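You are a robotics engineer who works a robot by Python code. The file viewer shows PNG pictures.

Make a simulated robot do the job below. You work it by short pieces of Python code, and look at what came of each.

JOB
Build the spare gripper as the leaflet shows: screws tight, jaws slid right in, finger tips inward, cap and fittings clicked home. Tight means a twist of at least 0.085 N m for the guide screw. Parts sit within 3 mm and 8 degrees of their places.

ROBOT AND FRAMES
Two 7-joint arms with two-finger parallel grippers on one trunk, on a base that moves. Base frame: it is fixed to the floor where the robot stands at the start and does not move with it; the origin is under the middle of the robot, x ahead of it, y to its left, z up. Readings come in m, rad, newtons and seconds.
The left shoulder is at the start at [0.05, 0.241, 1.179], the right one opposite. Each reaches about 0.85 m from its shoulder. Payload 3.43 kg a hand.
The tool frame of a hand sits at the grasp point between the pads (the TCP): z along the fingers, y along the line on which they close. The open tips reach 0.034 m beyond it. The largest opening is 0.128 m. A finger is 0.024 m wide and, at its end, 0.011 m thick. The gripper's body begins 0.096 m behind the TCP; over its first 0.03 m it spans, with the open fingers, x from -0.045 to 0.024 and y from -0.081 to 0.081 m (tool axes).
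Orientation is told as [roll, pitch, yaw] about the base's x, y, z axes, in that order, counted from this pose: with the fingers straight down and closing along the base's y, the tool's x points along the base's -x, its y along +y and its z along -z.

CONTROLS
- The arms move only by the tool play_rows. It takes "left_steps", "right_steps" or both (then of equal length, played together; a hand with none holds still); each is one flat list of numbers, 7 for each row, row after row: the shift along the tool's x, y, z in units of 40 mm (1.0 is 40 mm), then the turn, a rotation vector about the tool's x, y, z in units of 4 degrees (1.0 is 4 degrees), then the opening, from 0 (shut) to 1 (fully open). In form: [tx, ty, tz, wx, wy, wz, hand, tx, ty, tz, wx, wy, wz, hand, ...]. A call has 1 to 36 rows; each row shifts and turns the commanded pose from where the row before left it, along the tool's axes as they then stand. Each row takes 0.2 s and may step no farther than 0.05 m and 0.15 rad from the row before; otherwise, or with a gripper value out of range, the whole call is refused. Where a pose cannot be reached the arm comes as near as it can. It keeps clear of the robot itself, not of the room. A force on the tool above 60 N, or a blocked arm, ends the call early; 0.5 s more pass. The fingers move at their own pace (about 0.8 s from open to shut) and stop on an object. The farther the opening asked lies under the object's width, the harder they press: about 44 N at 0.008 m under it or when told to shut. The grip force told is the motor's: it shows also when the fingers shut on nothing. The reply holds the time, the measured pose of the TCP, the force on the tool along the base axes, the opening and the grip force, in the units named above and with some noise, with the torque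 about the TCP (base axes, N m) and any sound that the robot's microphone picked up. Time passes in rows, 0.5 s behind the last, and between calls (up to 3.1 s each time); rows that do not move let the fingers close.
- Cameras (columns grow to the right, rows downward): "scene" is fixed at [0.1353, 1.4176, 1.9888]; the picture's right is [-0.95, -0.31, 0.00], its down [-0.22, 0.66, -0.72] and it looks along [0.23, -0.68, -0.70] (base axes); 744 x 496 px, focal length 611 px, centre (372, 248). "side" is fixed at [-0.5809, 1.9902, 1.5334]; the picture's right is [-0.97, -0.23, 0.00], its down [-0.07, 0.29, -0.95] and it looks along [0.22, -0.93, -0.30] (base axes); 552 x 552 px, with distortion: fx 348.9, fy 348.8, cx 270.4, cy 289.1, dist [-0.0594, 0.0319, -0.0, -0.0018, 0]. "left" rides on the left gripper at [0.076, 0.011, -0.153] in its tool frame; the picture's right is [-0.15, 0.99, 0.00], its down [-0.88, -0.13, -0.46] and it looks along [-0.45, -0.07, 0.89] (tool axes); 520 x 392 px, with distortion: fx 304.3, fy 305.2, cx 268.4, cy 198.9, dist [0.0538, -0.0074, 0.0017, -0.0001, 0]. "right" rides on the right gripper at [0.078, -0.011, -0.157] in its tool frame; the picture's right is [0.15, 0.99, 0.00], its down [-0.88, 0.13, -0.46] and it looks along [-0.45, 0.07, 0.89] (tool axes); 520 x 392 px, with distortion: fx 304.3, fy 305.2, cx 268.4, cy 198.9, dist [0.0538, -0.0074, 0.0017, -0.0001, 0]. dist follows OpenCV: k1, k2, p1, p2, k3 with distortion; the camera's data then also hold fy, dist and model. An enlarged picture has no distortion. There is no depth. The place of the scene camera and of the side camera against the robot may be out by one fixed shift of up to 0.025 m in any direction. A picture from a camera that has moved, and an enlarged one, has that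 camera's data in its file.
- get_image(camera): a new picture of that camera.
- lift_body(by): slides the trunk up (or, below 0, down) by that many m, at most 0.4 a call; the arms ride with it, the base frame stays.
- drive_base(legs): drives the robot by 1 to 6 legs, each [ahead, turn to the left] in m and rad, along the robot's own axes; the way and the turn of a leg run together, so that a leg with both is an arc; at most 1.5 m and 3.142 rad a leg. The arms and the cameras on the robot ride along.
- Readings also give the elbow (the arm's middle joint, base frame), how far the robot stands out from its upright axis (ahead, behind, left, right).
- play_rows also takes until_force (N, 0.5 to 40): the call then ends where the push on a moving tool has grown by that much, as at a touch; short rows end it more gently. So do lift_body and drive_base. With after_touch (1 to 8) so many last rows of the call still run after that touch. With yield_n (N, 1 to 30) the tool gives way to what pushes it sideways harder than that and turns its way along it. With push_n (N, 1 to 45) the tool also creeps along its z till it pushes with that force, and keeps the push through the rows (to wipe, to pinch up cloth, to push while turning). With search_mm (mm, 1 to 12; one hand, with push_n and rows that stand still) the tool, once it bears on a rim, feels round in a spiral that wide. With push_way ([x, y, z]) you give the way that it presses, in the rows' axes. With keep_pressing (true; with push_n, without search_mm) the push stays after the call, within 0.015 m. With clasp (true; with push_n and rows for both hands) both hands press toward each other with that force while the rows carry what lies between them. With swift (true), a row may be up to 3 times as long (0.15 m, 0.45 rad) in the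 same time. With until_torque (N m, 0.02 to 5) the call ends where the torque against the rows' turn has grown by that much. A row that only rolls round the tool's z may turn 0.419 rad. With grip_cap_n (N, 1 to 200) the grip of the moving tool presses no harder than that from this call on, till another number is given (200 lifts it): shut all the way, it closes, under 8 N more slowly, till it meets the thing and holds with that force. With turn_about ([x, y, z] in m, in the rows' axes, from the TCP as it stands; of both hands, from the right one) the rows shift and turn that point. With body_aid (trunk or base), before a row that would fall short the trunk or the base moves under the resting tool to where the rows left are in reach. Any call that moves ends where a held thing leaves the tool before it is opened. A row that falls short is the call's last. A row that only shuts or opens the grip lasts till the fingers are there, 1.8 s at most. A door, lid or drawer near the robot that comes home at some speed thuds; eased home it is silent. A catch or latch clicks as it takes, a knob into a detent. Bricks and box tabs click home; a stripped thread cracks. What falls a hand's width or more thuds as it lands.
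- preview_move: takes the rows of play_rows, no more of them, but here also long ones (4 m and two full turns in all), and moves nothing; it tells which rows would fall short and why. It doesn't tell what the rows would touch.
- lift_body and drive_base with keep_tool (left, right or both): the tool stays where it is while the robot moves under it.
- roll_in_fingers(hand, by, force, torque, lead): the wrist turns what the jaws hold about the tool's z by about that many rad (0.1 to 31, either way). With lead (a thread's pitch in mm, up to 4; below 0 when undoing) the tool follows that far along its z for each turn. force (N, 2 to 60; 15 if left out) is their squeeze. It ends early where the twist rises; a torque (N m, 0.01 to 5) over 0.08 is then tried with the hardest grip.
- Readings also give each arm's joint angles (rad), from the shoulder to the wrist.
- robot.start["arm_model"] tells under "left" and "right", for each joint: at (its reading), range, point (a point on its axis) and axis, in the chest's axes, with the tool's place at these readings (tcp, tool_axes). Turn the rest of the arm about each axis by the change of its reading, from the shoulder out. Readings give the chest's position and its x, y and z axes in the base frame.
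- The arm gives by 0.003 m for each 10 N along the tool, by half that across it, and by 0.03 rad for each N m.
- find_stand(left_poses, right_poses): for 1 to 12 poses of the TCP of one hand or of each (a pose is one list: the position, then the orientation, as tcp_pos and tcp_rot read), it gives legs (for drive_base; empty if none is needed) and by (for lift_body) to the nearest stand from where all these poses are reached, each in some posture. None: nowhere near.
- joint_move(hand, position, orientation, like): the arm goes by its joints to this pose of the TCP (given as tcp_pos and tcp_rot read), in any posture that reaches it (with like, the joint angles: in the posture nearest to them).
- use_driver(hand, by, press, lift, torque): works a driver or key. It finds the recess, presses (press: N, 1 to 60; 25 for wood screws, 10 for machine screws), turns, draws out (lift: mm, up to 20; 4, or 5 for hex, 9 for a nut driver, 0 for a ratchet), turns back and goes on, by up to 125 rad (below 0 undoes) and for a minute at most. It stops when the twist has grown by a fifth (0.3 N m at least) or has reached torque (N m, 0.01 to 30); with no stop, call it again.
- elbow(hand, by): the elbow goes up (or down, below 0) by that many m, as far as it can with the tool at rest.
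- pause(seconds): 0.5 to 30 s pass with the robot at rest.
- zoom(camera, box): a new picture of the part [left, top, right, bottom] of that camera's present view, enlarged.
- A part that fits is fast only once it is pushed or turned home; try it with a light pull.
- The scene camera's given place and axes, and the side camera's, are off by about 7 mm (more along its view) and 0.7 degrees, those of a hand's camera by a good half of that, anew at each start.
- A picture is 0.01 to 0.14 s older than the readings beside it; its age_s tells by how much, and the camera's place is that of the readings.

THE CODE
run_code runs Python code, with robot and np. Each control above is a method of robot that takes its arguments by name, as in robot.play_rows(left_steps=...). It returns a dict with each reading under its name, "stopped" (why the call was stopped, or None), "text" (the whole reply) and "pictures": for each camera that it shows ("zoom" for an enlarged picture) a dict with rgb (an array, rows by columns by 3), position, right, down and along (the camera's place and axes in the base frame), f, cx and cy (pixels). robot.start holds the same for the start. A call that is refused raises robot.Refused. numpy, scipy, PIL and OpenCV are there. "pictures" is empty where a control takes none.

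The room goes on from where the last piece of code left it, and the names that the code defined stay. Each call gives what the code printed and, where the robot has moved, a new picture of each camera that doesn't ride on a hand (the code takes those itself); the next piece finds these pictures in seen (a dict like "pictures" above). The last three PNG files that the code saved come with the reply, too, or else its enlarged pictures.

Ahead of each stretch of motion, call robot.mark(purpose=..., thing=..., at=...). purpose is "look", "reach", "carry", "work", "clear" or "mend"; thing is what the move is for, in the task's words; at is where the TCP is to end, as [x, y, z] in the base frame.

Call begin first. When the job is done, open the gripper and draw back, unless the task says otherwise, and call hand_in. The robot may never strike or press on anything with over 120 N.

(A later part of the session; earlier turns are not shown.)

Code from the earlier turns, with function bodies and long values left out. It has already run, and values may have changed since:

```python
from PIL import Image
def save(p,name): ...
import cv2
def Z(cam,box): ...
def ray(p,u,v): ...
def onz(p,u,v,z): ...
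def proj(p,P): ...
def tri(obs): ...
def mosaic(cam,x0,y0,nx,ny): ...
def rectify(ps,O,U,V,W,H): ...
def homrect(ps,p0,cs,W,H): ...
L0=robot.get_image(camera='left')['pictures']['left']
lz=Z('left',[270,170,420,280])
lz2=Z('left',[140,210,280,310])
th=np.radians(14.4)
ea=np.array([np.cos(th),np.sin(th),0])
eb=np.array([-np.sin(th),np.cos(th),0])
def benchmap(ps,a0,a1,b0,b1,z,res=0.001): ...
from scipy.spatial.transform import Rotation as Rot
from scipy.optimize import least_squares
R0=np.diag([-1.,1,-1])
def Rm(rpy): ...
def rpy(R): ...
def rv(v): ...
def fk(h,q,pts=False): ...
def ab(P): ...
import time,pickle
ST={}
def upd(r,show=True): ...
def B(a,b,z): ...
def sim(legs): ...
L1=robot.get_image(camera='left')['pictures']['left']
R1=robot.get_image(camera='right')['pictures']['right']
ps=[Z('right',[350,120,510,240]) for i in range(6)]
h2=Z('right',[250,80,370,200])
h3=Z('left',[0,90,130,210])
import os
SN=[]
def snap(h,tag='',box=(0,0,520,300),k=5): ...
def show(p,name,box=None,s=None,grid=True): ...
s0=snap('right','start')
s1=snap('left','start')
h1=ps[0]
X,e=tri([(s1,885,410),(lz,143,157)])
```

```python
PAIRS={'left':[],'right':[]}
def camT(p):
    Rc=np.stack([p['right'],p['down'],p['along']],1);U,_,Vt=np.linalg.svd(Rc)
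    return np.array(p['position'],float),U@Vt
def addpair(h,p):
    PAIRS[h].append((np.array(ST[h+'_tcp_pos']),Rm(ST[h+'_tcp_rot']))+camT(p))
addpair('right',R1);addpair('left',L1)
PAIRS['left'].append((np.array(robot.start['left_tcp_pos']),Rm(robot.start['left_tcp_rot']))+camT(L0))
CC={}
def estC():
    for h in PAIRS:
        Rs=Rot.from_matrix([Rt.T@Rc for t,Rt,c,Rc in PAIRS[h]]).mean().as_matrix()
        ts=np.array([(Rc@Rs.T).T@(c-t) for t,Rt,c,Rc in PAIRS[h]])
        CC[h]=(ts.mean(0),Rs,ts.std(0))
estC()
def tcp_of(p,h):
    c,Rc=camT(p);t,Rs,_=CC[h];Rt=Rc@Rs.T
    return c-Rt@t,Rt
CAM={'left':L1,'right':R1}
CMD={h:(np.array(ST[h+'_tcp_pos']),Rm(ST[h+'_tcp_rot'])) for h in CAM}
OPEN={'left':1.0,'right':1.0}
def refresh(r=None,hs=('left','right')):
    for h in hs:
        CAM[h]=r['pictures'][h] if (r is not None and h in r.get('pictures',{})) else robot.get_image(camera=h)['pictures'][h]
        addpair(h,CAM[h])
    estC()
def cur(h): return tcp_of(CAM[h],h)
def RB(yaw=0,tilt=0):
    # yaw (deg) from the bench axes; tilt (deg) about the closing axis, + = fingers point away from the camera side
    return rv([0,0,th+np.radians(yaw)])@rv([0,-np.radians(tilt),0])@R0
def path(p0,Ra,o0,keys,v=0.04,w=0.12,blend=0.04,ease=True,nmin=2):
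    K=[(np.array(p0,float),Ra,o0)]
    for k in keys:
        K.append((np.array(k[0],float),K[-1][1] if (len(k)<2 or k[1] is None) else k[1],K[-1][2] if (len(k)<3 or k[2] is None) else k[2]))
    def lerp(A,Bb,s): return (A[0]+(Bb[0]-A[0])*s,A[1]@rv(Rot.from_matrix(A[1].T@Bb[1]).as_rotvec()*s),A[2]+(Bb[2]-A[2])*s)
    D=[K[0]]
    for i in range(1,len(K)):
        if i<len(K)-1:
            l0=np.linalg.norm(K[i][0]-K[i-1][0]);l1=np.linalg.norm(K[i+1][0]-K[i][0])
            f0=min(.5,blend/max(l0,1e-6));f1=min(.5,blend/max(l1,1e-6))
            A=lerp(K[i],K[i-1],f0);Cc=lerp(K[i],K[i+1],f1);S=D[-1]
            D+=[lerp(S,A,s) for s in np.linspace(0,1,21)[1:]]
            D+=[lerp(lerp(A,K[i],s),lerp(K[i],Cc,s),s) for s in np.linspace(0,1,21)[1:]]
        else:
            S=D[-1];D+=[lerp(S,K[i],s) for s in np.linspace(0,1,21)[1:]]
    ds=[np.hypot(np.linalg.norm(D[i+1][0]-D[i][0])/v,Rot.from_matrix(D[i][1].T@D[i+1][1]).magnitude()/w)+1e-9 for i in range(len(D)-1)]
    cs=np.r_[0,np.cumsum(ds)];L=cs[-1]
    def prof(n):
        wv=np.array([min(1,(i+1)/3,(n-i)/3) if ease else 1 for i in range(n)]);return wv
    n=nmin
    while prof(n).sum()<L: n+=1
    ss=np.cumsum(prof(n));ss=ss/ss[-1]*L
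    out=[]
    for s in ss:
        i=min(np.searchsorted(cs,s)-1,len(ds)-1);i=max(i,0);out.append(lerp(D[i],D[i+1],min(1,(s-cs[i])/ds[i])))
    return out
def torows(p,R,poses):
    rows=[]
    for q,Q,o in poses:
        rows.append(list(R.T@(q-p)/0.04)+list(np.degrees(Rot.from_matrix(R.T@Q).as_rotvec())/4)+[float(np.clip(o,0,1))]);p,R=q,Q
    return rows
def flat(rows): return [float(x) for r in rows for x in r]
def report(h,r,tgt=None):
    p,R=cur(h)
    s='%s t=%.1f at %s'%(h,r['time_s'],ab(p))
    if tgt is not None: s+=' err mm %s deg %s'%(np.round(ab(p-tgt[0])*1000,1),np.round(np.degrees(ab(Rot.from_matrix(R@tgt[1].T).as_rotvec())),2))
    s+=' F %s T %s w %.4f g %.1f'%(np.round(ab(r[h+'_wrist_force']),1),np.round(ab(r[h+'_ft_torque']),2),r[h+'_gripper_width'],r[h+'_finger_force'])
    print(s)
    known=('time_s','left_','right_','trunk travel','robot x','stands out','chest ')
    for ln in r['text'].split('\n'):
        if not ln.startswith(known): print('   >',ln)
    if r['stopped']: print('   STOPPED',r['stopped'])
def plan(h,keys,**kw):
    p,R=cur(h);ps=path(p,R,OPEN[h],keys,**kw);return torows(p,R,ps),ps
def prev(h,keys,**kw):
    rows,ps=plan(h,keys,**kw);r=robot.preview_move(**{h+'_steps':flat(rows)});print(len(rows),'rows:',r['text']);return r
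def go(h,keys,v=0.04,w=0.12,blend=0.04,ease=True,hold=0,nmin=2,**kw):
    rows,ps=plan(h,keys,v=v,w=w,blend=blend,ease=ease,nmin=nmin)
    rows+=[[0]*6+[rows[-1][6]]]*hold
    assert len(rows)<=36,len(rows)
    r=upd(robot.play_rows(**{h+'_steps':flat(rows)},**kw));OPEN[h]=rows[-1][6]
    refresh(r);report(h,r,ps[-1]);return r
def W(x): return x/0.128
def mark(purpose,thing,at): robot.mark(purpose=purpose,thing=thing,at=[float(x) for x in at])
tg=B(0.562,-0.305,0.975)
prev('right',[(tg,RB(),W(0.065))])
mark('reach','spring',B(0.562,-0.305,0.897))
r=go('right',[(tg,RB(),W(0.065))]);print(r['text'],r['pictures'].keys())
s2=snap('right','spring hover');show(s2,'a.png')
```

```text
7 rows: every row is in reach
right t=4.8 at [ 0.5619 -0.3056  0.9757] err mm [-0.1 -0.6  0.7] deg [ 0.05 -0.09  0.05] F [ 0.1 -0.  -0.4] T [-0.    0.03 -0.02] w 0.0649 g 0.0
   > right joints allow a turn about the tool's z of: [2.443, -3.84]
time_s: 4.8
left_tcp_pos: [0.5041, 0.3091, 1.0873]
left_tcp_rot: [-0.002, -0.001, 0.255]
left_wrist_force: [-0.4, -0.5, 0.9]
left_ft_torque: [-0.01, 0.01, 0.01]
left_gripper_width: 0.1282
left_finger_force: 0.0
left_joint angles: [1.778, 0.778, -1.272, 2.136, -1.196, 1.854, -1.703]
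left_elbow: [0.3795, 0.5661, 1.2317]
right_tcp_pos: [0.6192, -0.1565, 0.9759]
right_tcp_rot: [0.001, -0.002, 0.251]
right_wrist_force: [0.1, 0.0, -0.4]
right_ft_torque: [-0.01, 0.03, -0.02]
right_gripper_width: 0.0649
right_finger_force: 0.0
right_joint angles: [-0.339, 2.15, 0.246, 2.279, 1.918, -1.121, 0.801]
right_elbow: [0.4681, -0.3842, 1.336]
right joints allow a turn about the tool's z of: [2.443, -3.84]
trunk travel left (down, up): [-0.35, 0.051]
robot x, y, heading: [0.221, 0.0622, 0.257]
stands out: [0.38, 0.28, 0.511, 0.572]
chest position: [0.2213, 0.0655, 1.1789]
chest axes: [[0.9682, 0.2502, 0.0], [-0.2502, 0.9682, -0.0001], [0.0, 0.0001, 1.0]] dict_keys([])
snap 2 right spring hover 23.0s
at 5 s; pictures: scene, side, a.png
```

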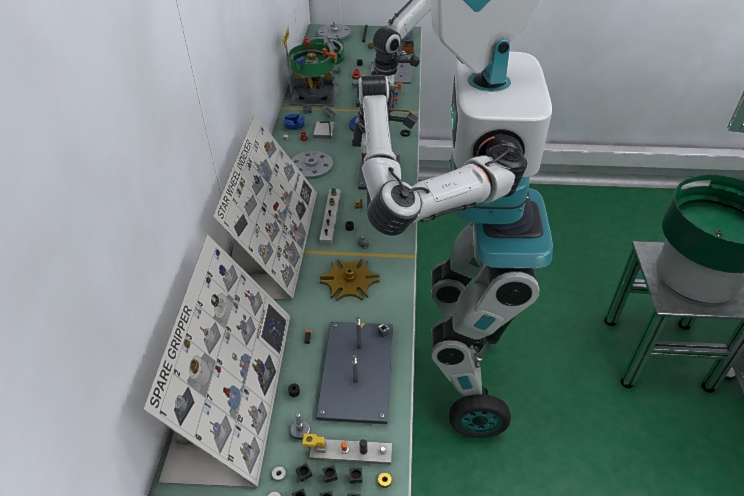

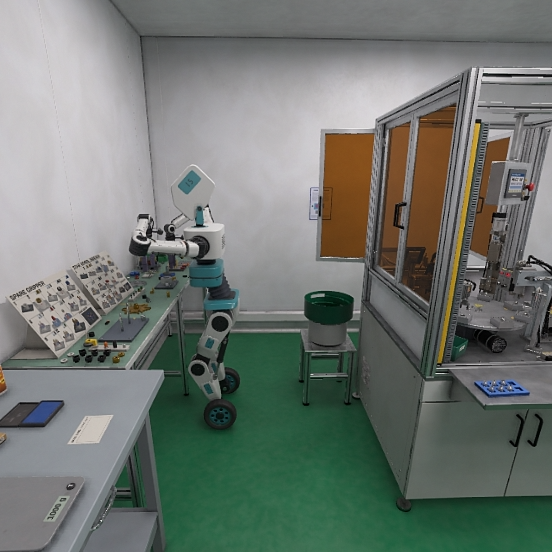

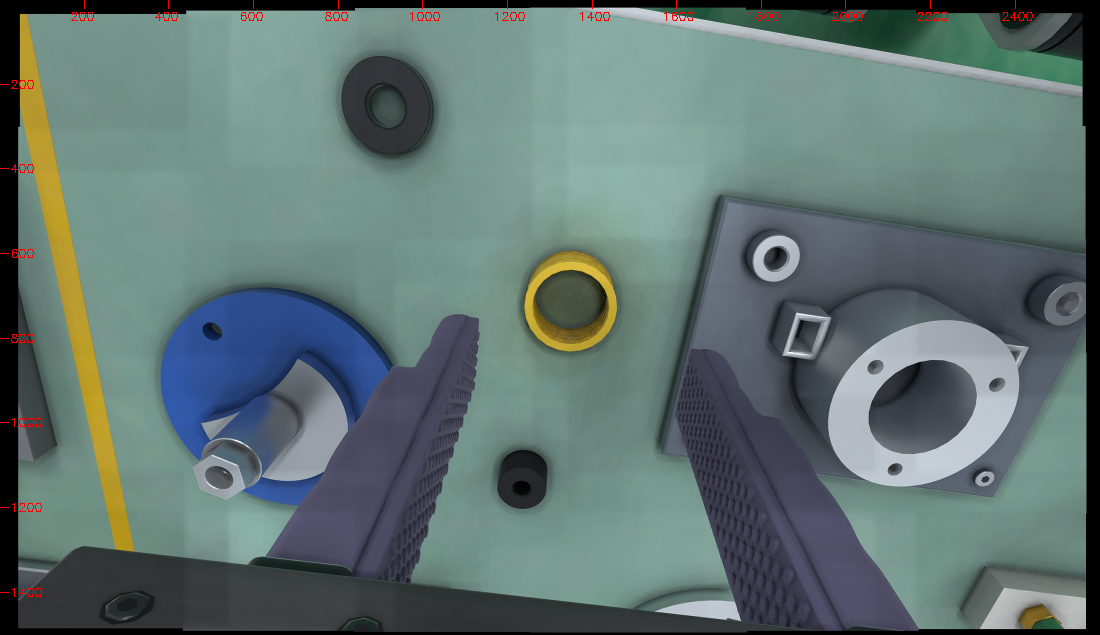

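```python
from scipy.ndimage import map_coordinates,gaussian_filter1d
DD={'left':np.zeros(6),'right':np.zeros(6)}   # camera mount correction (t in m, rotvec) in camera axes
DV={}
def cpose(p,D=None,dv=None):
    c,Rc=camT(p)
    if 'h' in p:
        D=DD[p['h']] if D is None else D
        if dv is None: dv=DV.get(p.get('id'),np.zeros(6))
        D=D+dv
        c=c+Rc@D[:3];Rc=Rc@rv(D[3:])
    return c,Rc
def PJ(p,P,pose=None):
    c,Rc=pose or cpose(p);q=(np.asarray(P,float)-c)@Rc
    return np.stack([p['f']*q[...,0]/q[...,2]+p['cx'],p['f']*q[...,1]/q[...,2]+p['cy']],-1)
def RAY(p,uv,pose=None):
    c,Rc=pose or cpose(p);uv=np.asarray(uv,float)
    d=np.stack([(uv[...,0]-p['cx'])/p['f'],(uv[...,1]-p['cy'])/p['f'],np.ones(uv.shape[:-1])],-1)@Rc.T
    return c,d/np.linalg.norm(d,axis=-1,keepdims=True)
def ONZ(p,uv,z,pose=None):
    c,d=RAY(p,uv,pose);return c+d*((z-c[2])/d[...,2])[...,None]
def TRI(obs):
    A=np.zeros((3,3));b=np.zeros(3);rs=[]
    for p,u,v in obs:
        o,d=RAY(p,(u,v));M=np.eye(3)-np.outer(d,d);A+=M;b+=M@o;rs.append((o,d))
    X=np.linalg.solve(A,b)
    return X,np.round([np.linalg.norm(np.cross(X-o,d))*1000 for o,d in rs],2)
def sample(p,uv):
    im=p['rgb'];return np.stack([map_coordinates(im[...,c],[uv[...,1],uv[...,0]],order=1,output=np.float32) for c in range(3)],-1)
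def edge_circle(p,C,r,tol=0.0015,ang=None,sign=0,n=120,fixr=False,thr=3):
    C=np.array(C,float)
    an=np.linspace(0,2*np.pi,n,endpoint=False) if ang is None else np.radians(np.concatenate([np.arange(a0,a1,360/n) for a0,a1 in ang]))
    dirs=np.cos(an)[:,None]*ea+np.sin(an)[:,None]*eb
    for it,t in enumerate((tol,tol*0.6,min(tol*0.5,0.0005),min(tol*0.4,0.0004))):
        ds=np.arange(-t-0.0004,t+0.0004,0.00003)
        P=C+(r+ds)[None,:,None]*dirs[:,None,:];I=sample(p,PJ(p,P))
        G=gaussian_filter1d(I,4,axis=1,order=1)
        g=np.linalg.norm(G,axis=-1) if sign==0 else sign*G.sum(-1)
        g[:,np.abs(ds)>t]=0
        k=g.argmax(1);st=g.max(1)
        E=P[np.arange(len(an)),k];ok=(st>0.15*np.percentile(st,80))&(np.abs(ds[k])<t-0.00004)
        f=lambda x:(np.linalg.norm(E[ok,:2]-x[:2],axis=1)-(r if fixr else x[2]))*1000
        s=least_squares(f,[C[0],C[1],r],loss='cauchy',f_scale=0.1,x_scale=1e-3);C[:2]=s.x[:2]
        if not fixr: r=s.x[2]
    res=(np.linalg.norm(E[:,:2]-C[:2],axis=1)-r)*1000
    inl=ok&(np.abs(res)<max(0.12,2.5*np.median(np.abs(res[ok]))))
    return dict(C=C,r=r,uv=PJ(p,E[inl]),rms=res[inl].std(),n=inl.sum())
OBS={}   # (name,snap id)->uv edge points
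FE={}    # name->[x,y,z,r]
def circ(p,name,uv=None,z=None,r=None,store=True,**kw):
    if uv is None: C=np.array(FE[name][:3]);r=FE[name][3]
    else: C=ONZ(p,uv,z)
    e=edge_circle(p,C,r,**kw)
    print('%-9s s%d'%(name,p['id']),ab(e['C']),'r %.2f rms %.2f n %d'%(e['r']*1000,e['rms'],e['n']))
    if store:
        OBS[(name,p['id'])]=e['uv']
        if name not in FE: FE[name]=np.r_[e['C'],e['r']]
    return e
def overlay(p,name,box,s=None,pts=(),lines=()):
    x0,y0,x1,y1=[int(v) for v in box];x0=max(x0,0);y0=max(y0,0);x1=min(x1,p['rgb'].shape[1]);y1=min(y1,p['rgb'].shape[0])
    if s is None: s=min(1100/(x1-x0),800/(y1-y0))
    c=show(p,None,(x0,y0,x1,y1),s).copy()
    T=lambda q:(int(round(((q[0]-x0+.5)*s-.5)*16)),int(round(((q[1]-y0+.5)*s-.5)*16)))
    for (nm,i),uv in OBS.items():
        if i==p['id']:
            for q in uv: cv2.circle(c,T(q),12,(255,0,0),-1,cv2.LINE_AA,4)
    for P in pts: cv2.circle(c,T(PJ(p,P)),40,(0,255,255),1,cv2.LINE_AA,4)
    for Ls in lines:
        q=PJ(p,np.array(Ls))
        for i in range(len(q)-1): cv2.line(c,T(q[i]),T(q[i+1]),(255,0,255),1,cv2.LINE_AA,4)
    if name: Image.fromarray(c).save(name)
    return c
def ring3(C,r,n=60,u=None,v=None):
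    u=ea if u is None else u;v=eb if v is None else v
    an=np.linspace(0,2*np.pi,n+1);return np.array(C)+r*(np.cos(an)[:,None]*u+np.sin(an)[:,None]*v)
k=2600/1100
for p,seeds in ((s2,dict(hout=(924,403),hbore=(923,406),hR=(875,367),hL=(997,384),hB=(895,469),pR=(776,258),pL=(1067,304),bL=(984,479),spr=(571,306),ring=(387,106))),
                (s0,dict(hout=(928,412),hbore=(927,415),hR=(898,391),hL=(973,402),pR=(834,320),pL=(1020,349),bL=(968,464),spr=(699,350),ring=(592,228)))):
    for nm,uv in seeds.items():
        z,r_={'hout':(0.9,0.036),'hbore':(0.9,0.02),'hR':(0.9,0.0027),'hL':(0.9,0.0027),'hB':(0.9,0.0027),'pR':(0.868,0.009),'pL':(0.868,0.009),'bL':(0.86,0.0042),'spr':(0.87,0.019),'ring':(0.855,0.017)}[nm]
        circ(p,nm,np.array(uv)*k,z,r_,tol=0.002 if r_>0.01 else 0.001)
overlay(s2,'a.png',(1600,450,2600,1200));overlay(s0,'b.png',(1750,650,2550,1150));overlay(s2,'c.png',(750,100,1500,900));
```

```text
hout      s2 [ 0.5759 -0.1598  0.9   ] r 37.16 rms 0.04 n 120
hbore     s2 [ 0.5759 -0.1598  0.9   ] r 21.06 rms 0.04 n 118
hR        s2 [ 0.5614 -0.1849  0.9   ] r 3.07 rms 0.01 n 120
hL        s2 [ 0.5615 -0.1347  0.9   ] r 3.07 rms 0.01 n 120
hB        s2 [ 0.6048 -0.1599  0.9   ] r 3.06 rms 0.02 n 120
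pR        s2 [ 0.5323 -0.2241  0.868 ] r 9.34 rms 0.02 n 102
pL        s2 [ 0.5323 -0.0967  0.868 ] r 9.75 rms 0.04 n 79
bL        s2 [ 0.6242 -0.0865  0.86  ] r 4.57 rms 0.05 n 87
spr       s2 [ 0.5646 -0.3045  0.87  ] r 19.41 rms 0.05 n 109
ring      s2 [ 0.5    -0.3868  0.855 ] r 17.12 rms 0.03 n 105
hout      s0 [ 0.5748 -0.1599  0.9   ] r 36.74 rms 0.04 n 81
hbore     s0 [ 0.5748 -0.1599  0.9   ] r 20.79 rms 0.05 n 98
hR        s0 [ 0.5605 -0.1847  0.9   ] r 3.02 rms 0.03 n 120
hL        s0 [ 0.5606 -0.1351  0.9   ] r 3.01 rms 0.04 n 120
pR        s0 [ 0.5315 -0.2236  0.868 ] r 9.57 rms 0.05 n 84
pL        s0 [ 0.5318 -0.0972  0.868 ] r 9.65 rms 0.05 n 91
bL        s0 [ 0.6228 -0.0871  0.86  ] r 4.50 rms 0.07 n 97
spr       s0 [ 0.5632 -0.3045  0.87  ] r 19.38 rms 0.06 n 111
ring      s0 [ 0.499  -0.3858  0.855 ] r 17.07 rms 0.04 n 83
at 5 s; pictures: a.png, b.png, c.png
```

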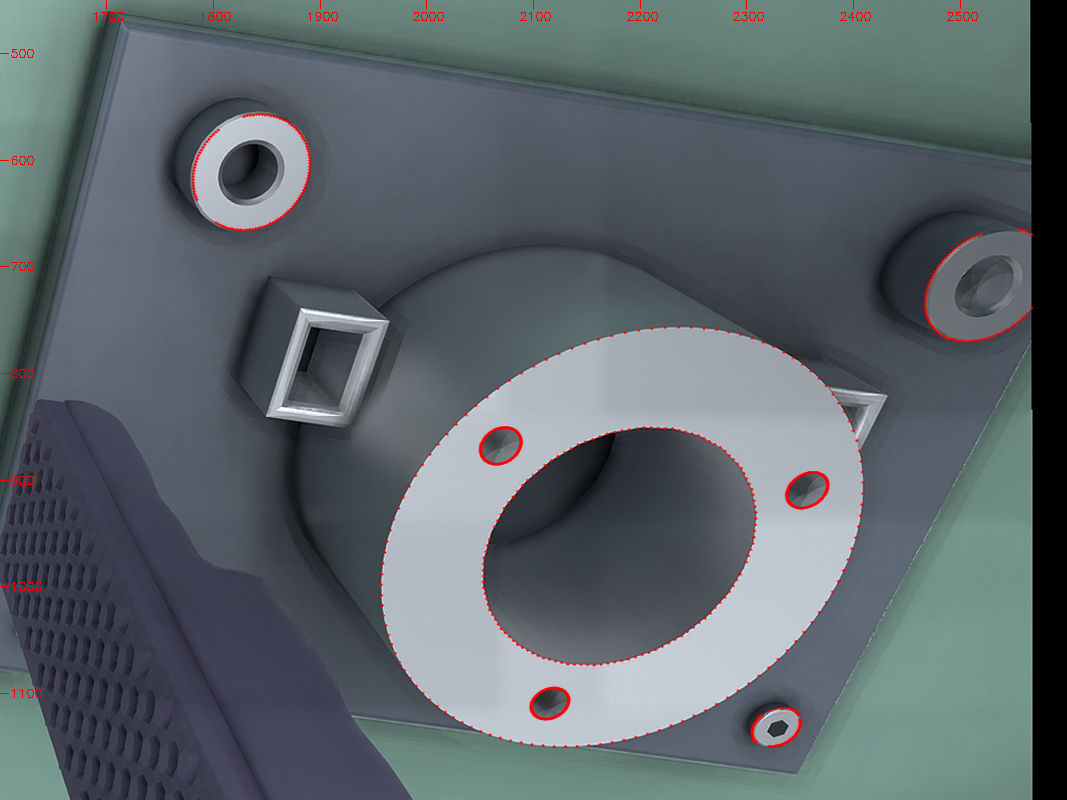

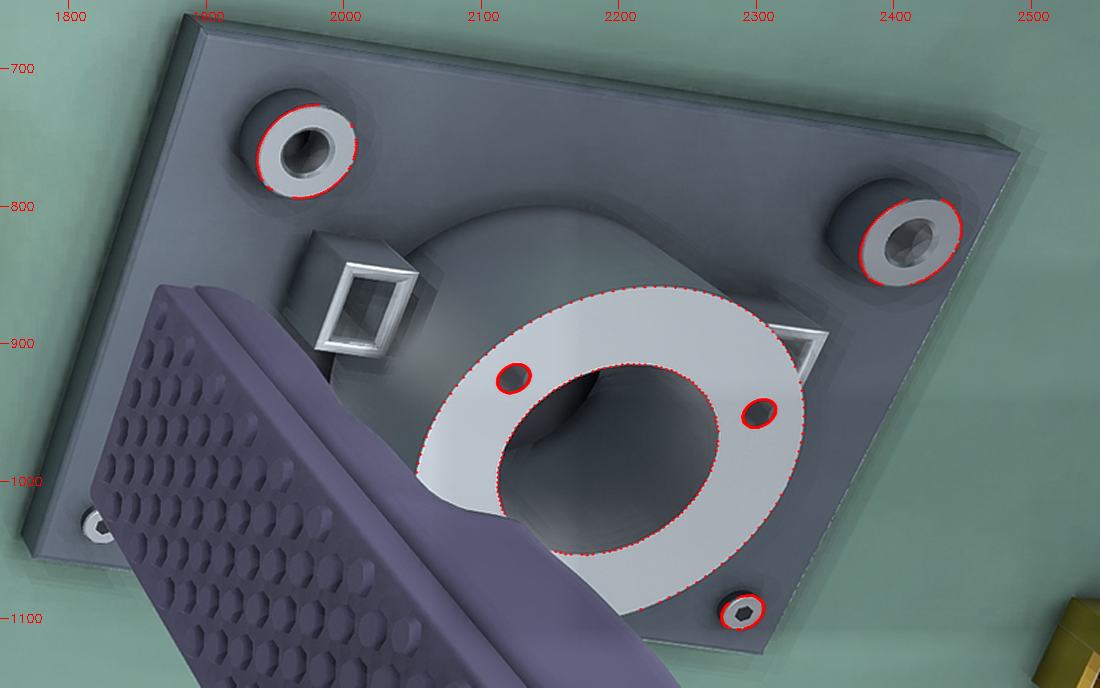

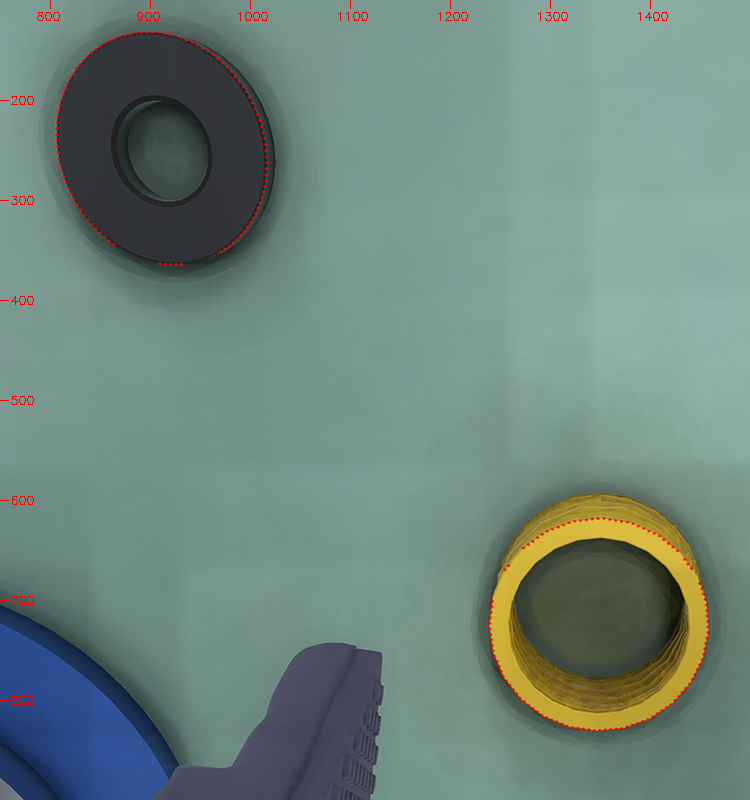

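```python
def hcat(ims,name):
    H=max(i.shape[0] for i in ims)
    Image.fromarray(np.concatenate([np.pad(i,((0,H-i.shape[0]),(0,6),(0,0))) for i in ims],1)).save(name)
def tips(p,w=None):
    t,Rt=tcp_of(p,p['h']);w=p['w'] if w is None else w
    return [[t+Rt@np.array([sx*0.012,sy*w/2,0.034]) for sx in (1,-1)] for sy in (-1,1)]
def tipview(p,name):
    ims=[]
    for T in tips(p):
        q=PJ(p,np.array(T)).mean(0)
        ims.append(overlay(p,None,(q[0]-70,q[1]-130,q[0]+70,q[1]+130),3.2,pts=T))
        print(PJ(p,np.array(T)).round(1).tolist())
    hcat(ims,name)
tipview(s0,'a.png');tipview(s2,'b.png');tipview(s1,'c.png')
```

```text
[[869.5, 713.9], [868.4, 883.6]]
[[1827.1, 849.5], [1778.0, 1006.0]]
[[1112.3, 748.3], [1098.7, 914.6]]
[[1598.8, 817.2], [1560.9, 976.8]]
[[849.1, 835.6], [899.9, 996.2]]
[[1834.7, 694.4], [1834.9, 869.3]]
at 5 s; pictures: a.png, b.png, c.png
```

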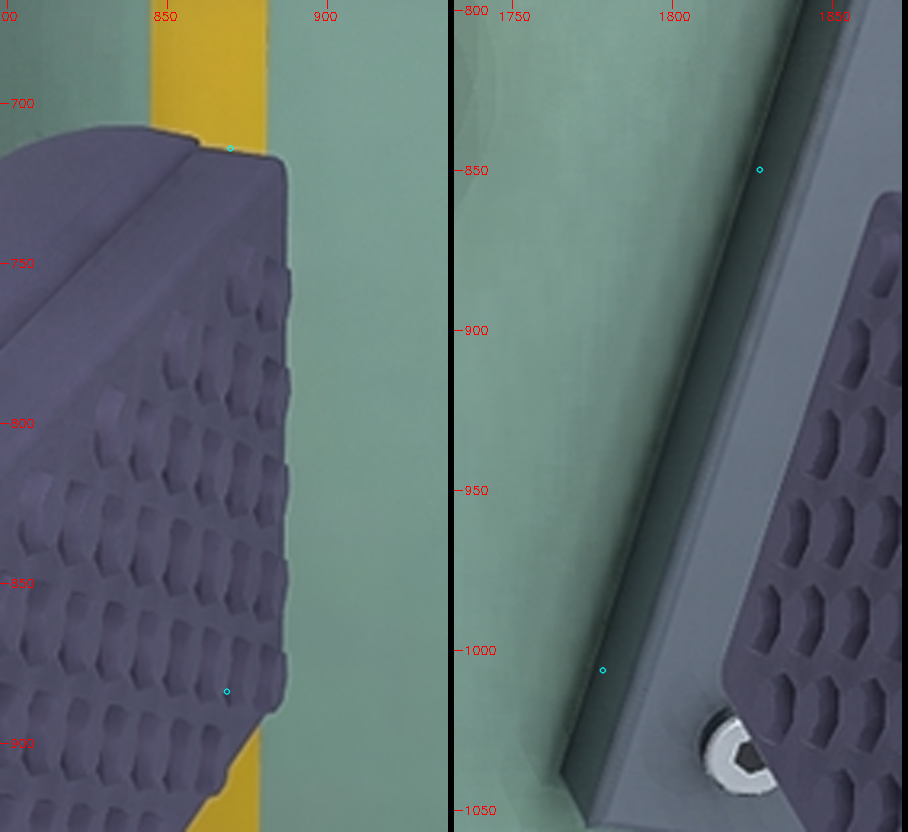

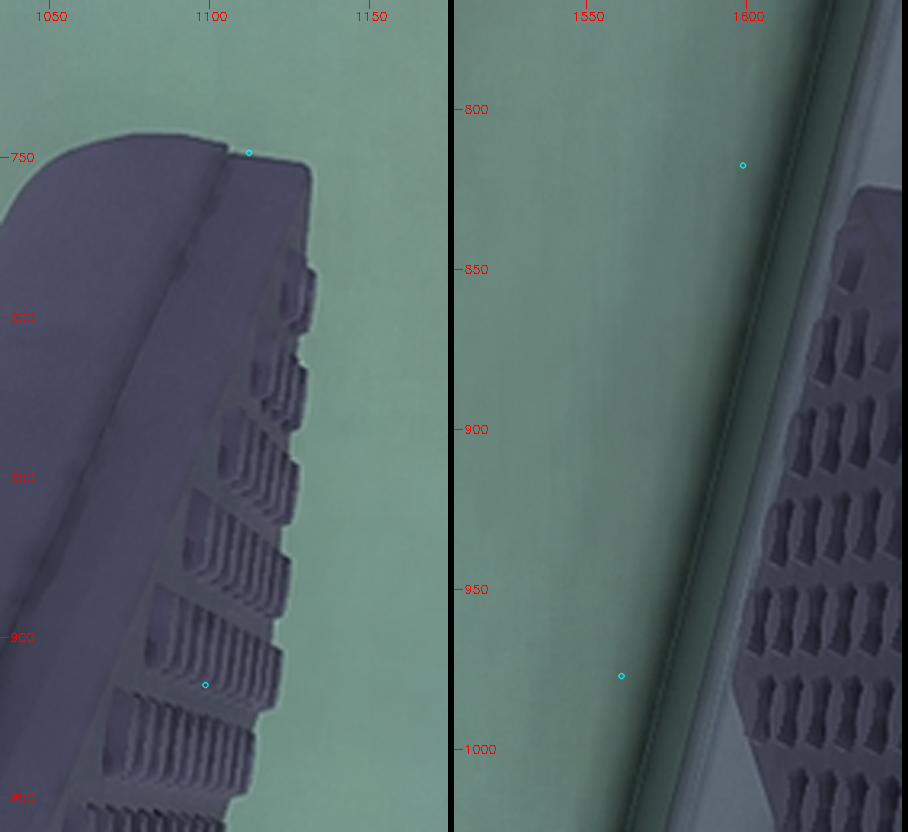

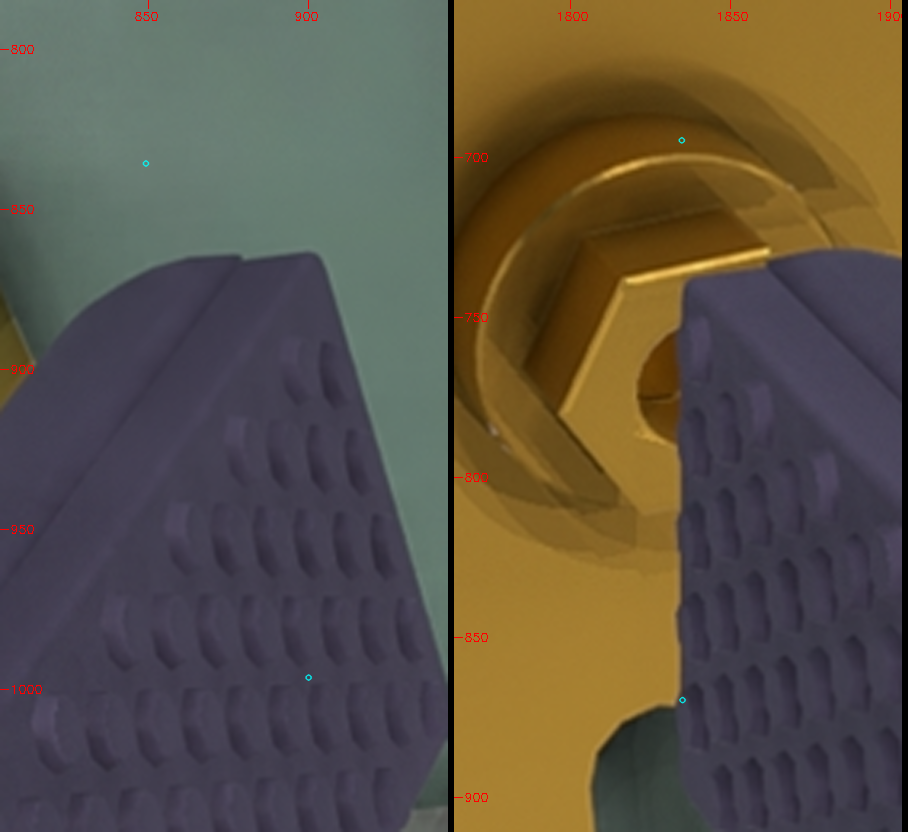

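```python
TIPS=[(0,-1,1,887.5,717),(0,-1,-1,886,886),(0,1,1,1864,856),(0,1,-1,1814.5,1009),(2,-1,1,1132.5,752),(2,1,1,1634,823.5),(2,1,-1,1595,979),
      (1,-1,1,903.5,863),(1,-1,-1,946,1012),(1,1,1,1835,739),(1,1,-1,1835,897)]
PTS={}  # name -> list of (snap id,u,v)
PX={}
SAMEZ=[['hout','hbore','hR','hL','hB'],['pR','pL']]
FG=np.array([0.0,0.012,0.034])
EXTRA=[]
def BA(sv=(0.00015,0.0004),verbose=True,use=None):
    global FG
    names=[n for n in FE if use is None or n in use];pn=list(PTS)
    ids=sorted({i for (n,i) in OBS if n in names}|{o[0] for n in pn for o in PTS[n]})
    for n in pn:
        if n not in PX: PX[n]=TRI([(SN[i],u,v) for i,u,v in PTS[n]])[0]
    x0=np.r_[DD['left'],DD['right'],FG,np.concatenate([FE[n] for n in names]),np.concatenate([DV.get(i,np.zeros(6)) for i in ids]),np.concatenate([PX[n] for n in pn]) if pn else []]
    o1=15+4*len(names);o2=o1+6*len(ids)
    CT={i:camT(SN[i]) for i in range(len(SN)) };TT={i:tcp_of(SN[i],SN[i]['h']) for i in {t[0] for t in TIPS}}
    def res(x,parts=False):
        Dd={'left':x[:6],'right':x[6:12]};F={n:x[15+4*j:19+4*j] for j,n in enumerate(names)};V={i:x[o1+6*j:o1+6*j+6] for j,i in enumerate(ids)}
        def ps(i,dv=True):
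            c,Rc=CT[i];D=Dd[SN[i]['h']]+(V[i] if dv else 0);return c+Rc@D[:3],Rc@rv(D[3:])
        PS={i:ps(i) for i in ids};out=[];info={}
        for (n,i),uv in OBS.items():
            if n not in F: continue
            uv=uv[::max(1,len(uv)//24)];f=F[n];P=ONZ(SN[i],uv,f[2],PS[i]);e=(np.linalg.norm(P[:,:2]-f[:2],axis=1)-f[3])*1000
            out.append(e/0.08/np.sqrt(len(uv)/4));info[(n,i)]=e
        for j,n in enumerate(pn):
            for i,u,v in PTS[n]:
                e=PJ(SN[i],x[o2+3*j:o2+3*j+3],PS[i])-(u,v);out.append(e/1.0);info[(n,i)]=e*0.15
        te=[]
        for i,sy,sx,u,v in TIPS:
            t,Rt=TT[i];P=t+Rt@np.array([sx*x[13],sy*(SN[i]['w']/2+x[12]),x[14]]);te.append(PJ(SN[i],P,ps(i,False))-(u,v))
        te=np.array(te);out.append(te.ravel()/1.0)
        for g in SAMEZ:
            g=[n for n in g if n in F]
            out.append(np.array([(F[n][2]-F[g[0]][2])/0.00003 for n in g[1:]]))
        for fn in EXTRA: out.append(np.atleast_1d(fn(F)))
        out.append((x[12:15]-[0,0.012,0.034])/[0.0005,0.0004,0.0005])
        out.append(x[:12]/np.tile([.004,.004,.007,.007,.007,.007],2))
        out.append((x[o1:o2].reshape(-1,6)/np.repeat(sv,3)).ravel())
        out.append(np.array([(F[n][2]-FE[n][2])/0.02 for n in names]))
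        return (info,te) if parts else np.concatenate(out)
    s=least_squares(res,x0,x_scale=1e-3,loss='soft_l1',f_scale=2.0,max_nfev=30)
    x=s.x;DD['left']=x[:6];DD['right']=x[6:12];FG=x[12:15]
    sd=np.sqrt(np.diag(np.linalg.pinv(s.jac.T@s.jac)))
    for j,n in enumerate(names): FE[n]=x[15+4*j:19+4*j]
    for j,i in enumerate(ids): DV[i]=x[o1+6*j:o1+6*j+6]
    for j,n in enumerate(pn): PX[n]=x[o2+3*j:o2+3*j+3]
    info,te=res(x,True)
    print('cost',round(s.cost,1),'FG',np.round(FG*1000,2),'tips rms',te.std().round(2))
    for h,o in (('left',0),('right',6)): print(h,np.round(DD[h]*1000,2),'sd',np.round(sd[o:o+6]*1000,2))
    if verbose:
        for j,n in enumerate(names): print('%-8s'%n,ab(FE[n][:3]),'r %.2f'%(FE[n][3]*1000),'sd',np.round(sd[15+4*j:18+4*j]*1000,2),{i:round(float(np.sqrt((e**2).mean())),2) for (m,i),e in info.items() if m==n})
        for n in pn: print('%-8s'%n,ab(PX[n]),{i:round(float(np.sqrt((e**2).mean())),2) for (m,i),e in info.items() if m==n})
        print({i:np.round(DV[i]*1000,2).tolist() for i in ids})
for n in ('pL','pR','bL'):
    for i in (0,2): OBS.pop((n,i),None)
    FE.pop(n)
BA()
```

```text
cost 17.1 FG [ 0.63 11.73 34.02] tips rms 0.58
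left [ -3.66  -1.65 -13.43   4.9    0.2   -6.93] sd [1.41 1.41 0.76 6.44 5.97 1.36]
right [-3.16 -1.57  2.24 -4.36 -2.49  0.59] sd [0.31 0.42 0.78 1.68 1.4  1.  ]
hout     [ 0.5744 -0.1683  0.9045] r 36.06 sd [0.41 0.65 1.14] {2: 0.05, 0: 0.05}
hbore    [ 0.5744 -0.1683  0.9045] r 20.43 sd [0.41 0.65 1.14] {2: 0.05, 0: 0.04}
hR       [ 0.5603 -0.1926  0.9045] r 2.97 sd [0.38 0.57 1.14] {2: 0.02, 0: 0.02}
hL       [ 0.5604 -0.144   0.9045] r 2.97 sd [0.39 0.71 1.14] {2: 0.02, 0: 0.03}
hB       [ 0.6024 -0.1683  0.9045] r 2.97 sd [0.47 0.68 1.14] {2: 0.01}
spr      [ 0.5656 -0.3082  0.8678] r 19.41 sd [0.39 0.28 0.97] {2: 0.05, 0: 0.05}
ring     [ 0.5009 -0.3897  0.855 ] r 16.98 sd [0.38 0.25 0.94] {2: 0.04, 0: 0.04}
{0: [0.02, 0.14, -0.01, -0.4, 0.16, -0.28], 2: [-0.02, -0.14, 0.01, 0.38, -0.18, 0.34]}
at 5 s; pictures: none, as the robot has not moved
```

```python
for p in (L1,CAM['left']): print(p['position'],p['along'],p['right'])
for h in CC: print(h,CC[h][0],CC[h][2])
# spring's bottom: near silhouette arc
sp=FE['spr']
for z in (0.842,0.845,0.848):
    e=edge_circle(s2,[sp[0],sp[1],z],sp[3],tol=0.0015,ang=[(130,230)],fixr=True);print(z,ab(e['C']),e['rms'],e['n'])
hz=FE['hout']
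for z in (0.852,0.856,0.86):
    e=edge_circle(s2,[hz[0],hz[1],z],hz[3],tol=0.002,ang=[(170,230),(280,320)],fixr=True);print('housing foot',z,ab(e['C']),e['rms'],e['n'])
overlay(s2,'a.png',(1150,520,1550,900),lines=[ring3([sp[0],sp[1],0.845],sp[3])])
overlay(s2,'b.png',(1600,450,2600,1200),lines=[ring3([hz[0],hz[1],0.856],hz[3]),ring3([hz[0],hz[1],0.862],FE['hbore'][3])]);
```

```text
[0.4291 0.301  1.2412] [ 0.4536  0.0485 -0.8898] [-0.1071  0.9942 -0.0004]
[0.4293 0.301  1.2414] [ 0.4542  0.0489 -0.8895] [-0.1069  0.9943  0.0001]
left [ 0.07426  0.01042 -0.1536 ] [0.00009 0.00059 0.00079]
right [ 0.07753 -0.01139 -0.15739] [0.00106 0.00001 0.00016]
0.842 [ 0.5671 -0.3082  0.842 ] 0.12893539081059277 34
0.845 [ 0.5665 -0.3083  0.845 ] 0.11014553399796656 34
0.848 [ 0.5659 -0.3083  0.848 ] 0.09275940117367693 32
housing foot 0.852 [ 0.5757 -0.1674  0.852 ] 0.04330042123030484 16
housing foot 0.856 [ 0.5762 -0.1672  0.856 ] 0.16140707939652502 18
housing foot 0.86 [ 0.575  -0.1686  0.86  ] 0.14144113747895345 27
at 5 s; pictures: a.png, b.png
```

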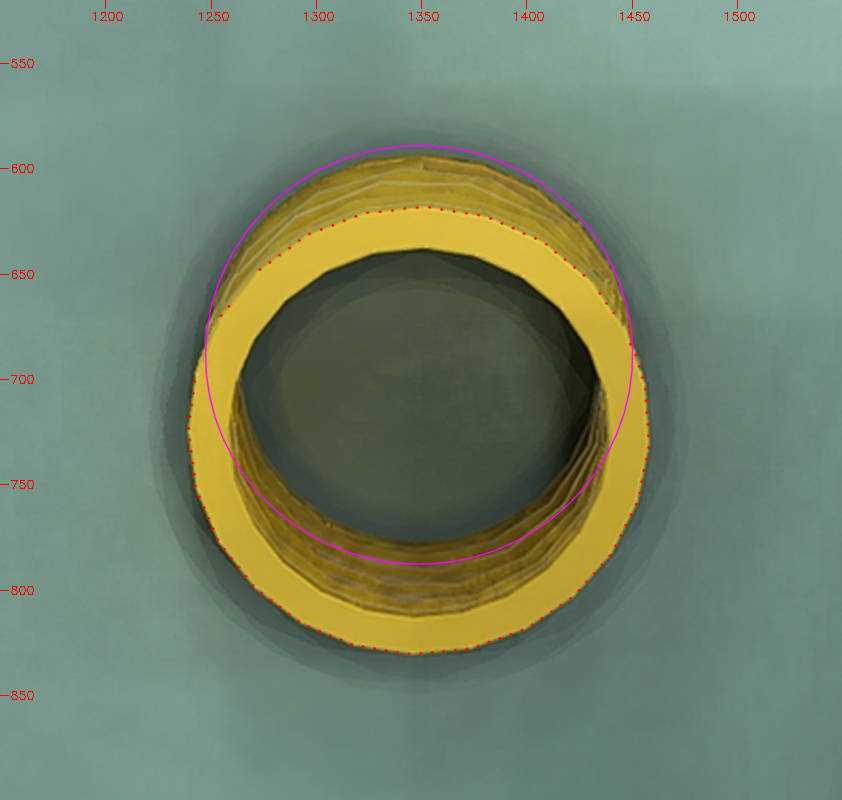

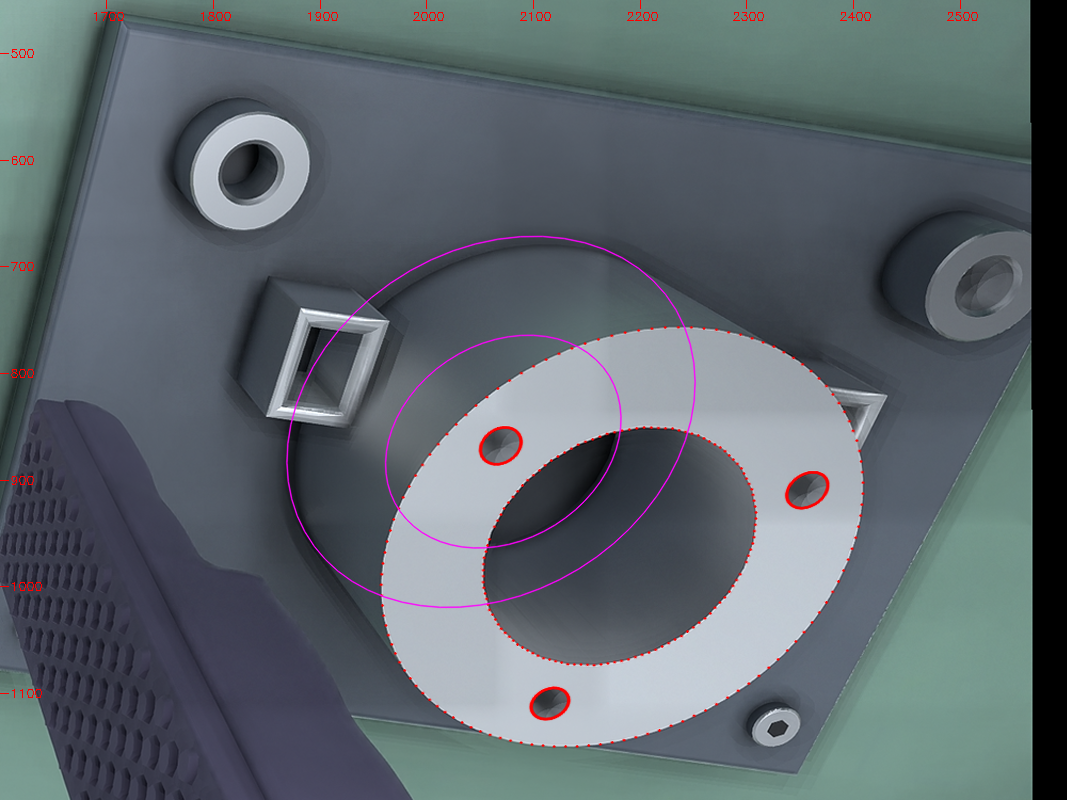

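```python
def grip(h,cap=15,o=0.0,n=1,**kw):
    r=upd(robot.play_rows(**{h+'_steps':flat([[0]*6+[o]]*n)},grip_cap_n=cap,**kw));OPEN[h]=o;refresh(r);report(h,r);return r
sp=FE['spr'];tg=np.array([sp[0],sp[1],0.8605+0.034])
mark('reach','spring',tg)
r=go('right',[(tg,RB(),W(0.052))],v=0.03)
r=grip('right',15)
s3=snap('right','spring gripped');show(s3,'a.png')
```

```text
right t=6.5 at [ 0.5663 -0.3078  0.894 ] err mm [ 0.7  0.5 -0.5] deg [ 0.18  0.28 -0.03] F [ 0.3 -0.6 -0.4] T [-0.01  0.   -0.04] w 0.0565 g 0.1
   > right joints allow a turn about the tool's z of: [2.269, -3.84]
right t=8.5 at [ 0.5662 -0.3077  0.8943] F [-0.6 -0.3  0.8] T [ 0.01  0.02 -0.01] w 0.0378 g 13.4
   > right joints allow a turn about the tool's z of: [2.269, -3.84]
snap 3 right spring gripped 21.6s
at 9 s; pictures: scene, side, a.png
```

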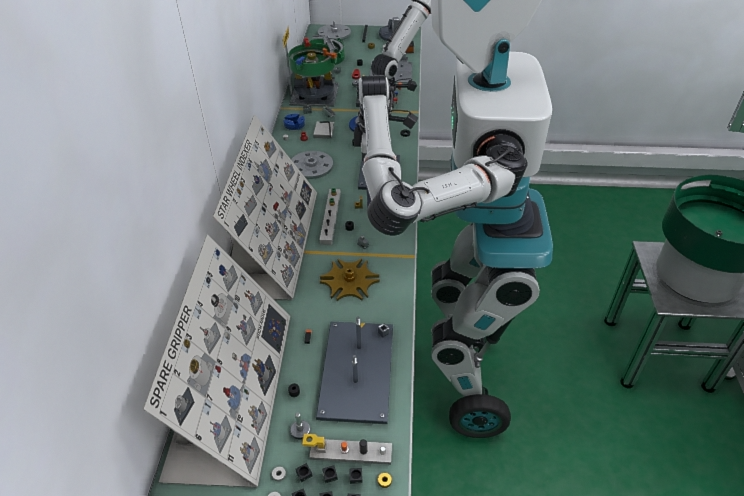

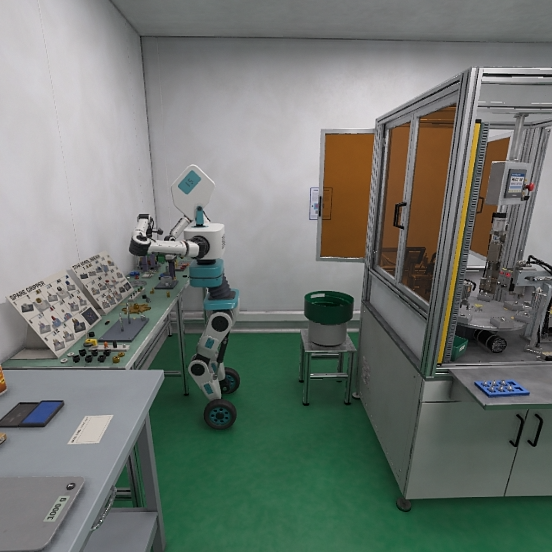

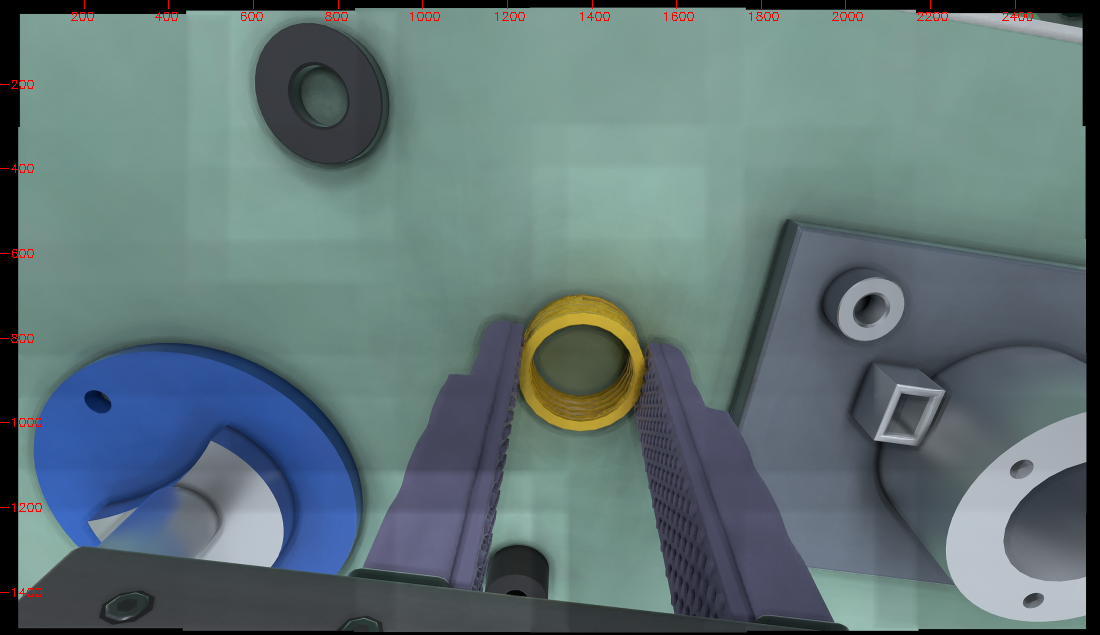

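```python
for nm in ('hout','hbore'): circ(s3,nm,tol=0.001,ang=[(-130,-10),(180,230)] if nm=='hout' else [(-150,-10)])
for nm in ('hR','hB','ring'): circ(s3,nm,tol=0.001)
e=circ(s3,'spr',store=False,tol=0.001)
BA(sv=(0.0002,0.0005))
e=circ(s3,'spr',store=False,tol=0.001)
def intool(p,P):
    t,Rt=tcp_true(p);return Rt.T@(np.array(P)-t)
def tcp_true(p):
    c,Rc=camT(p);dv=DV.get(p.get('id'),np.zeros(6));c=c+Rc@dv[:3];Rc=Rc@rv(dv[3:])
    t,Rs,_=CC[p['h']];Rt=Rc@Rs.T
    return c-Rt@t,Rt
off=intool(s3,e['C']);print('spring in tool',off)
H=FE['hout'][:3].copy()
tg=H+np.array([0,0,0.026])-RB()@off
p,R=cur('right')
mark('carry','spring',tg-[0,0,0.017])
r=go('right',[(p+[0,0,0.08],),(tg+[0,0,0.017],RB()),(tg,)],v=0.035,blend=0.03)
s4=snap('right','spring over bore',box=(130,50,420,300));show(s4,'a.png',(650,250,2100,1500))
```

```text
hout      s3 [ 0.5738 -0.1681  0.9045] r 36.00 rms 0.03 n 48
hbore     s3 [ 0.5738 -0.1681  0.9045] r 20.43 rms 0.04 n 47
hR        s3 [ 0.5598 -0.1924  0.9045] r 2.98 rms 0.01 n 120
hB        s3 [ 0.6019 -0.1681  0.9045] r 2.98 rms 0.02 n 120
ring      s3 [ 0.5003 -0.3889  0.855 ] r 16.93 rms 0.03 n 112
spr       s3 [ 0.565  -0.3077  0.8678] r 19.37 rms 0.06 n 97
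cost 20.6 FG [ 0.64 11.73 34.01] tips rms 0.57
left [ -3.82  -1.71 -13.25   4.96   0.1   -6.94] sd [1.41 1.41 0.76 6.45 5.98 1.36]
right [-3.37 -1.15  2.01 -2.25 -1.4  -0.68] sd [0.28 0.35 0.79 1.29 1.25 0.98]
hout     [ 0.5739 -0.1679  0.9043] r 36.09 sd [0.37 0.51 0.95] {2: 0.04, 0: 0.04, 3: 0.03}
hbore    [ 0.5739 -0.1679  0.9043] r 20.44 sd [0.36 0.51 0.95] {2: 0.04, 0: 0.04, 3: 0.04}
hR       [ 0.5598 -0.1922  0.9043] r 2.98 sd [0.34 0.46 0.95] {2: 0.01, 0: 0.02, 3: 0.02}
hL       [ 0.5599 -0.1436  0.9043] r 2.97 sd [0.36 0.56 0.95] {2: 0.02, 0: 0.04}
hB       [ 0.6019 -0.1679  0.9043] r 2.98 sd [0.4  0.53 0.95] {2: 0.02, 3: 0.02}
spr      [ 0.5652 -0.308   0.8674] r 19.43 sd [0.34 0.25 0.96] {2: 0.05, 0: 0.05}
ring     [ 0.5005 -0.3897  0.8546] r 17.00 sd [0.32 0.22 0.91] {2: 0.04, 0: 0.04, 3: 0.03}
{0: [0.02, 0.23, -0.06, -0.56, 0.16, -0.09], 2: [0.2, -0.36, 0.14, 0.49, 0.09, 0.66], 3: [-0.22, 0.07, -0.08, 0.03, -0.25, -0.42]}
spr       s3 [ 0.5652 -0.3079  0.8674] r 19.44 rms 0.05 n 98
spring in tool [0.00087 0.00006 0.02695]
right t=10.8 at [ 0.5737 -0.1685  0.9559] err mm [-1.  -0.6 -1.4] deg [-0.09 -0.26  0.01] F [-0.3  0.9  0.2] T [ 0.   -0.03  0.03] w 0.0378 g 12.6
   > right joints allow a turn about the tool's z of: [1.745, -4.363]
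snap 4 right spring over bore 13.2s
at 11 s; pictures: scene, side, a.png
```

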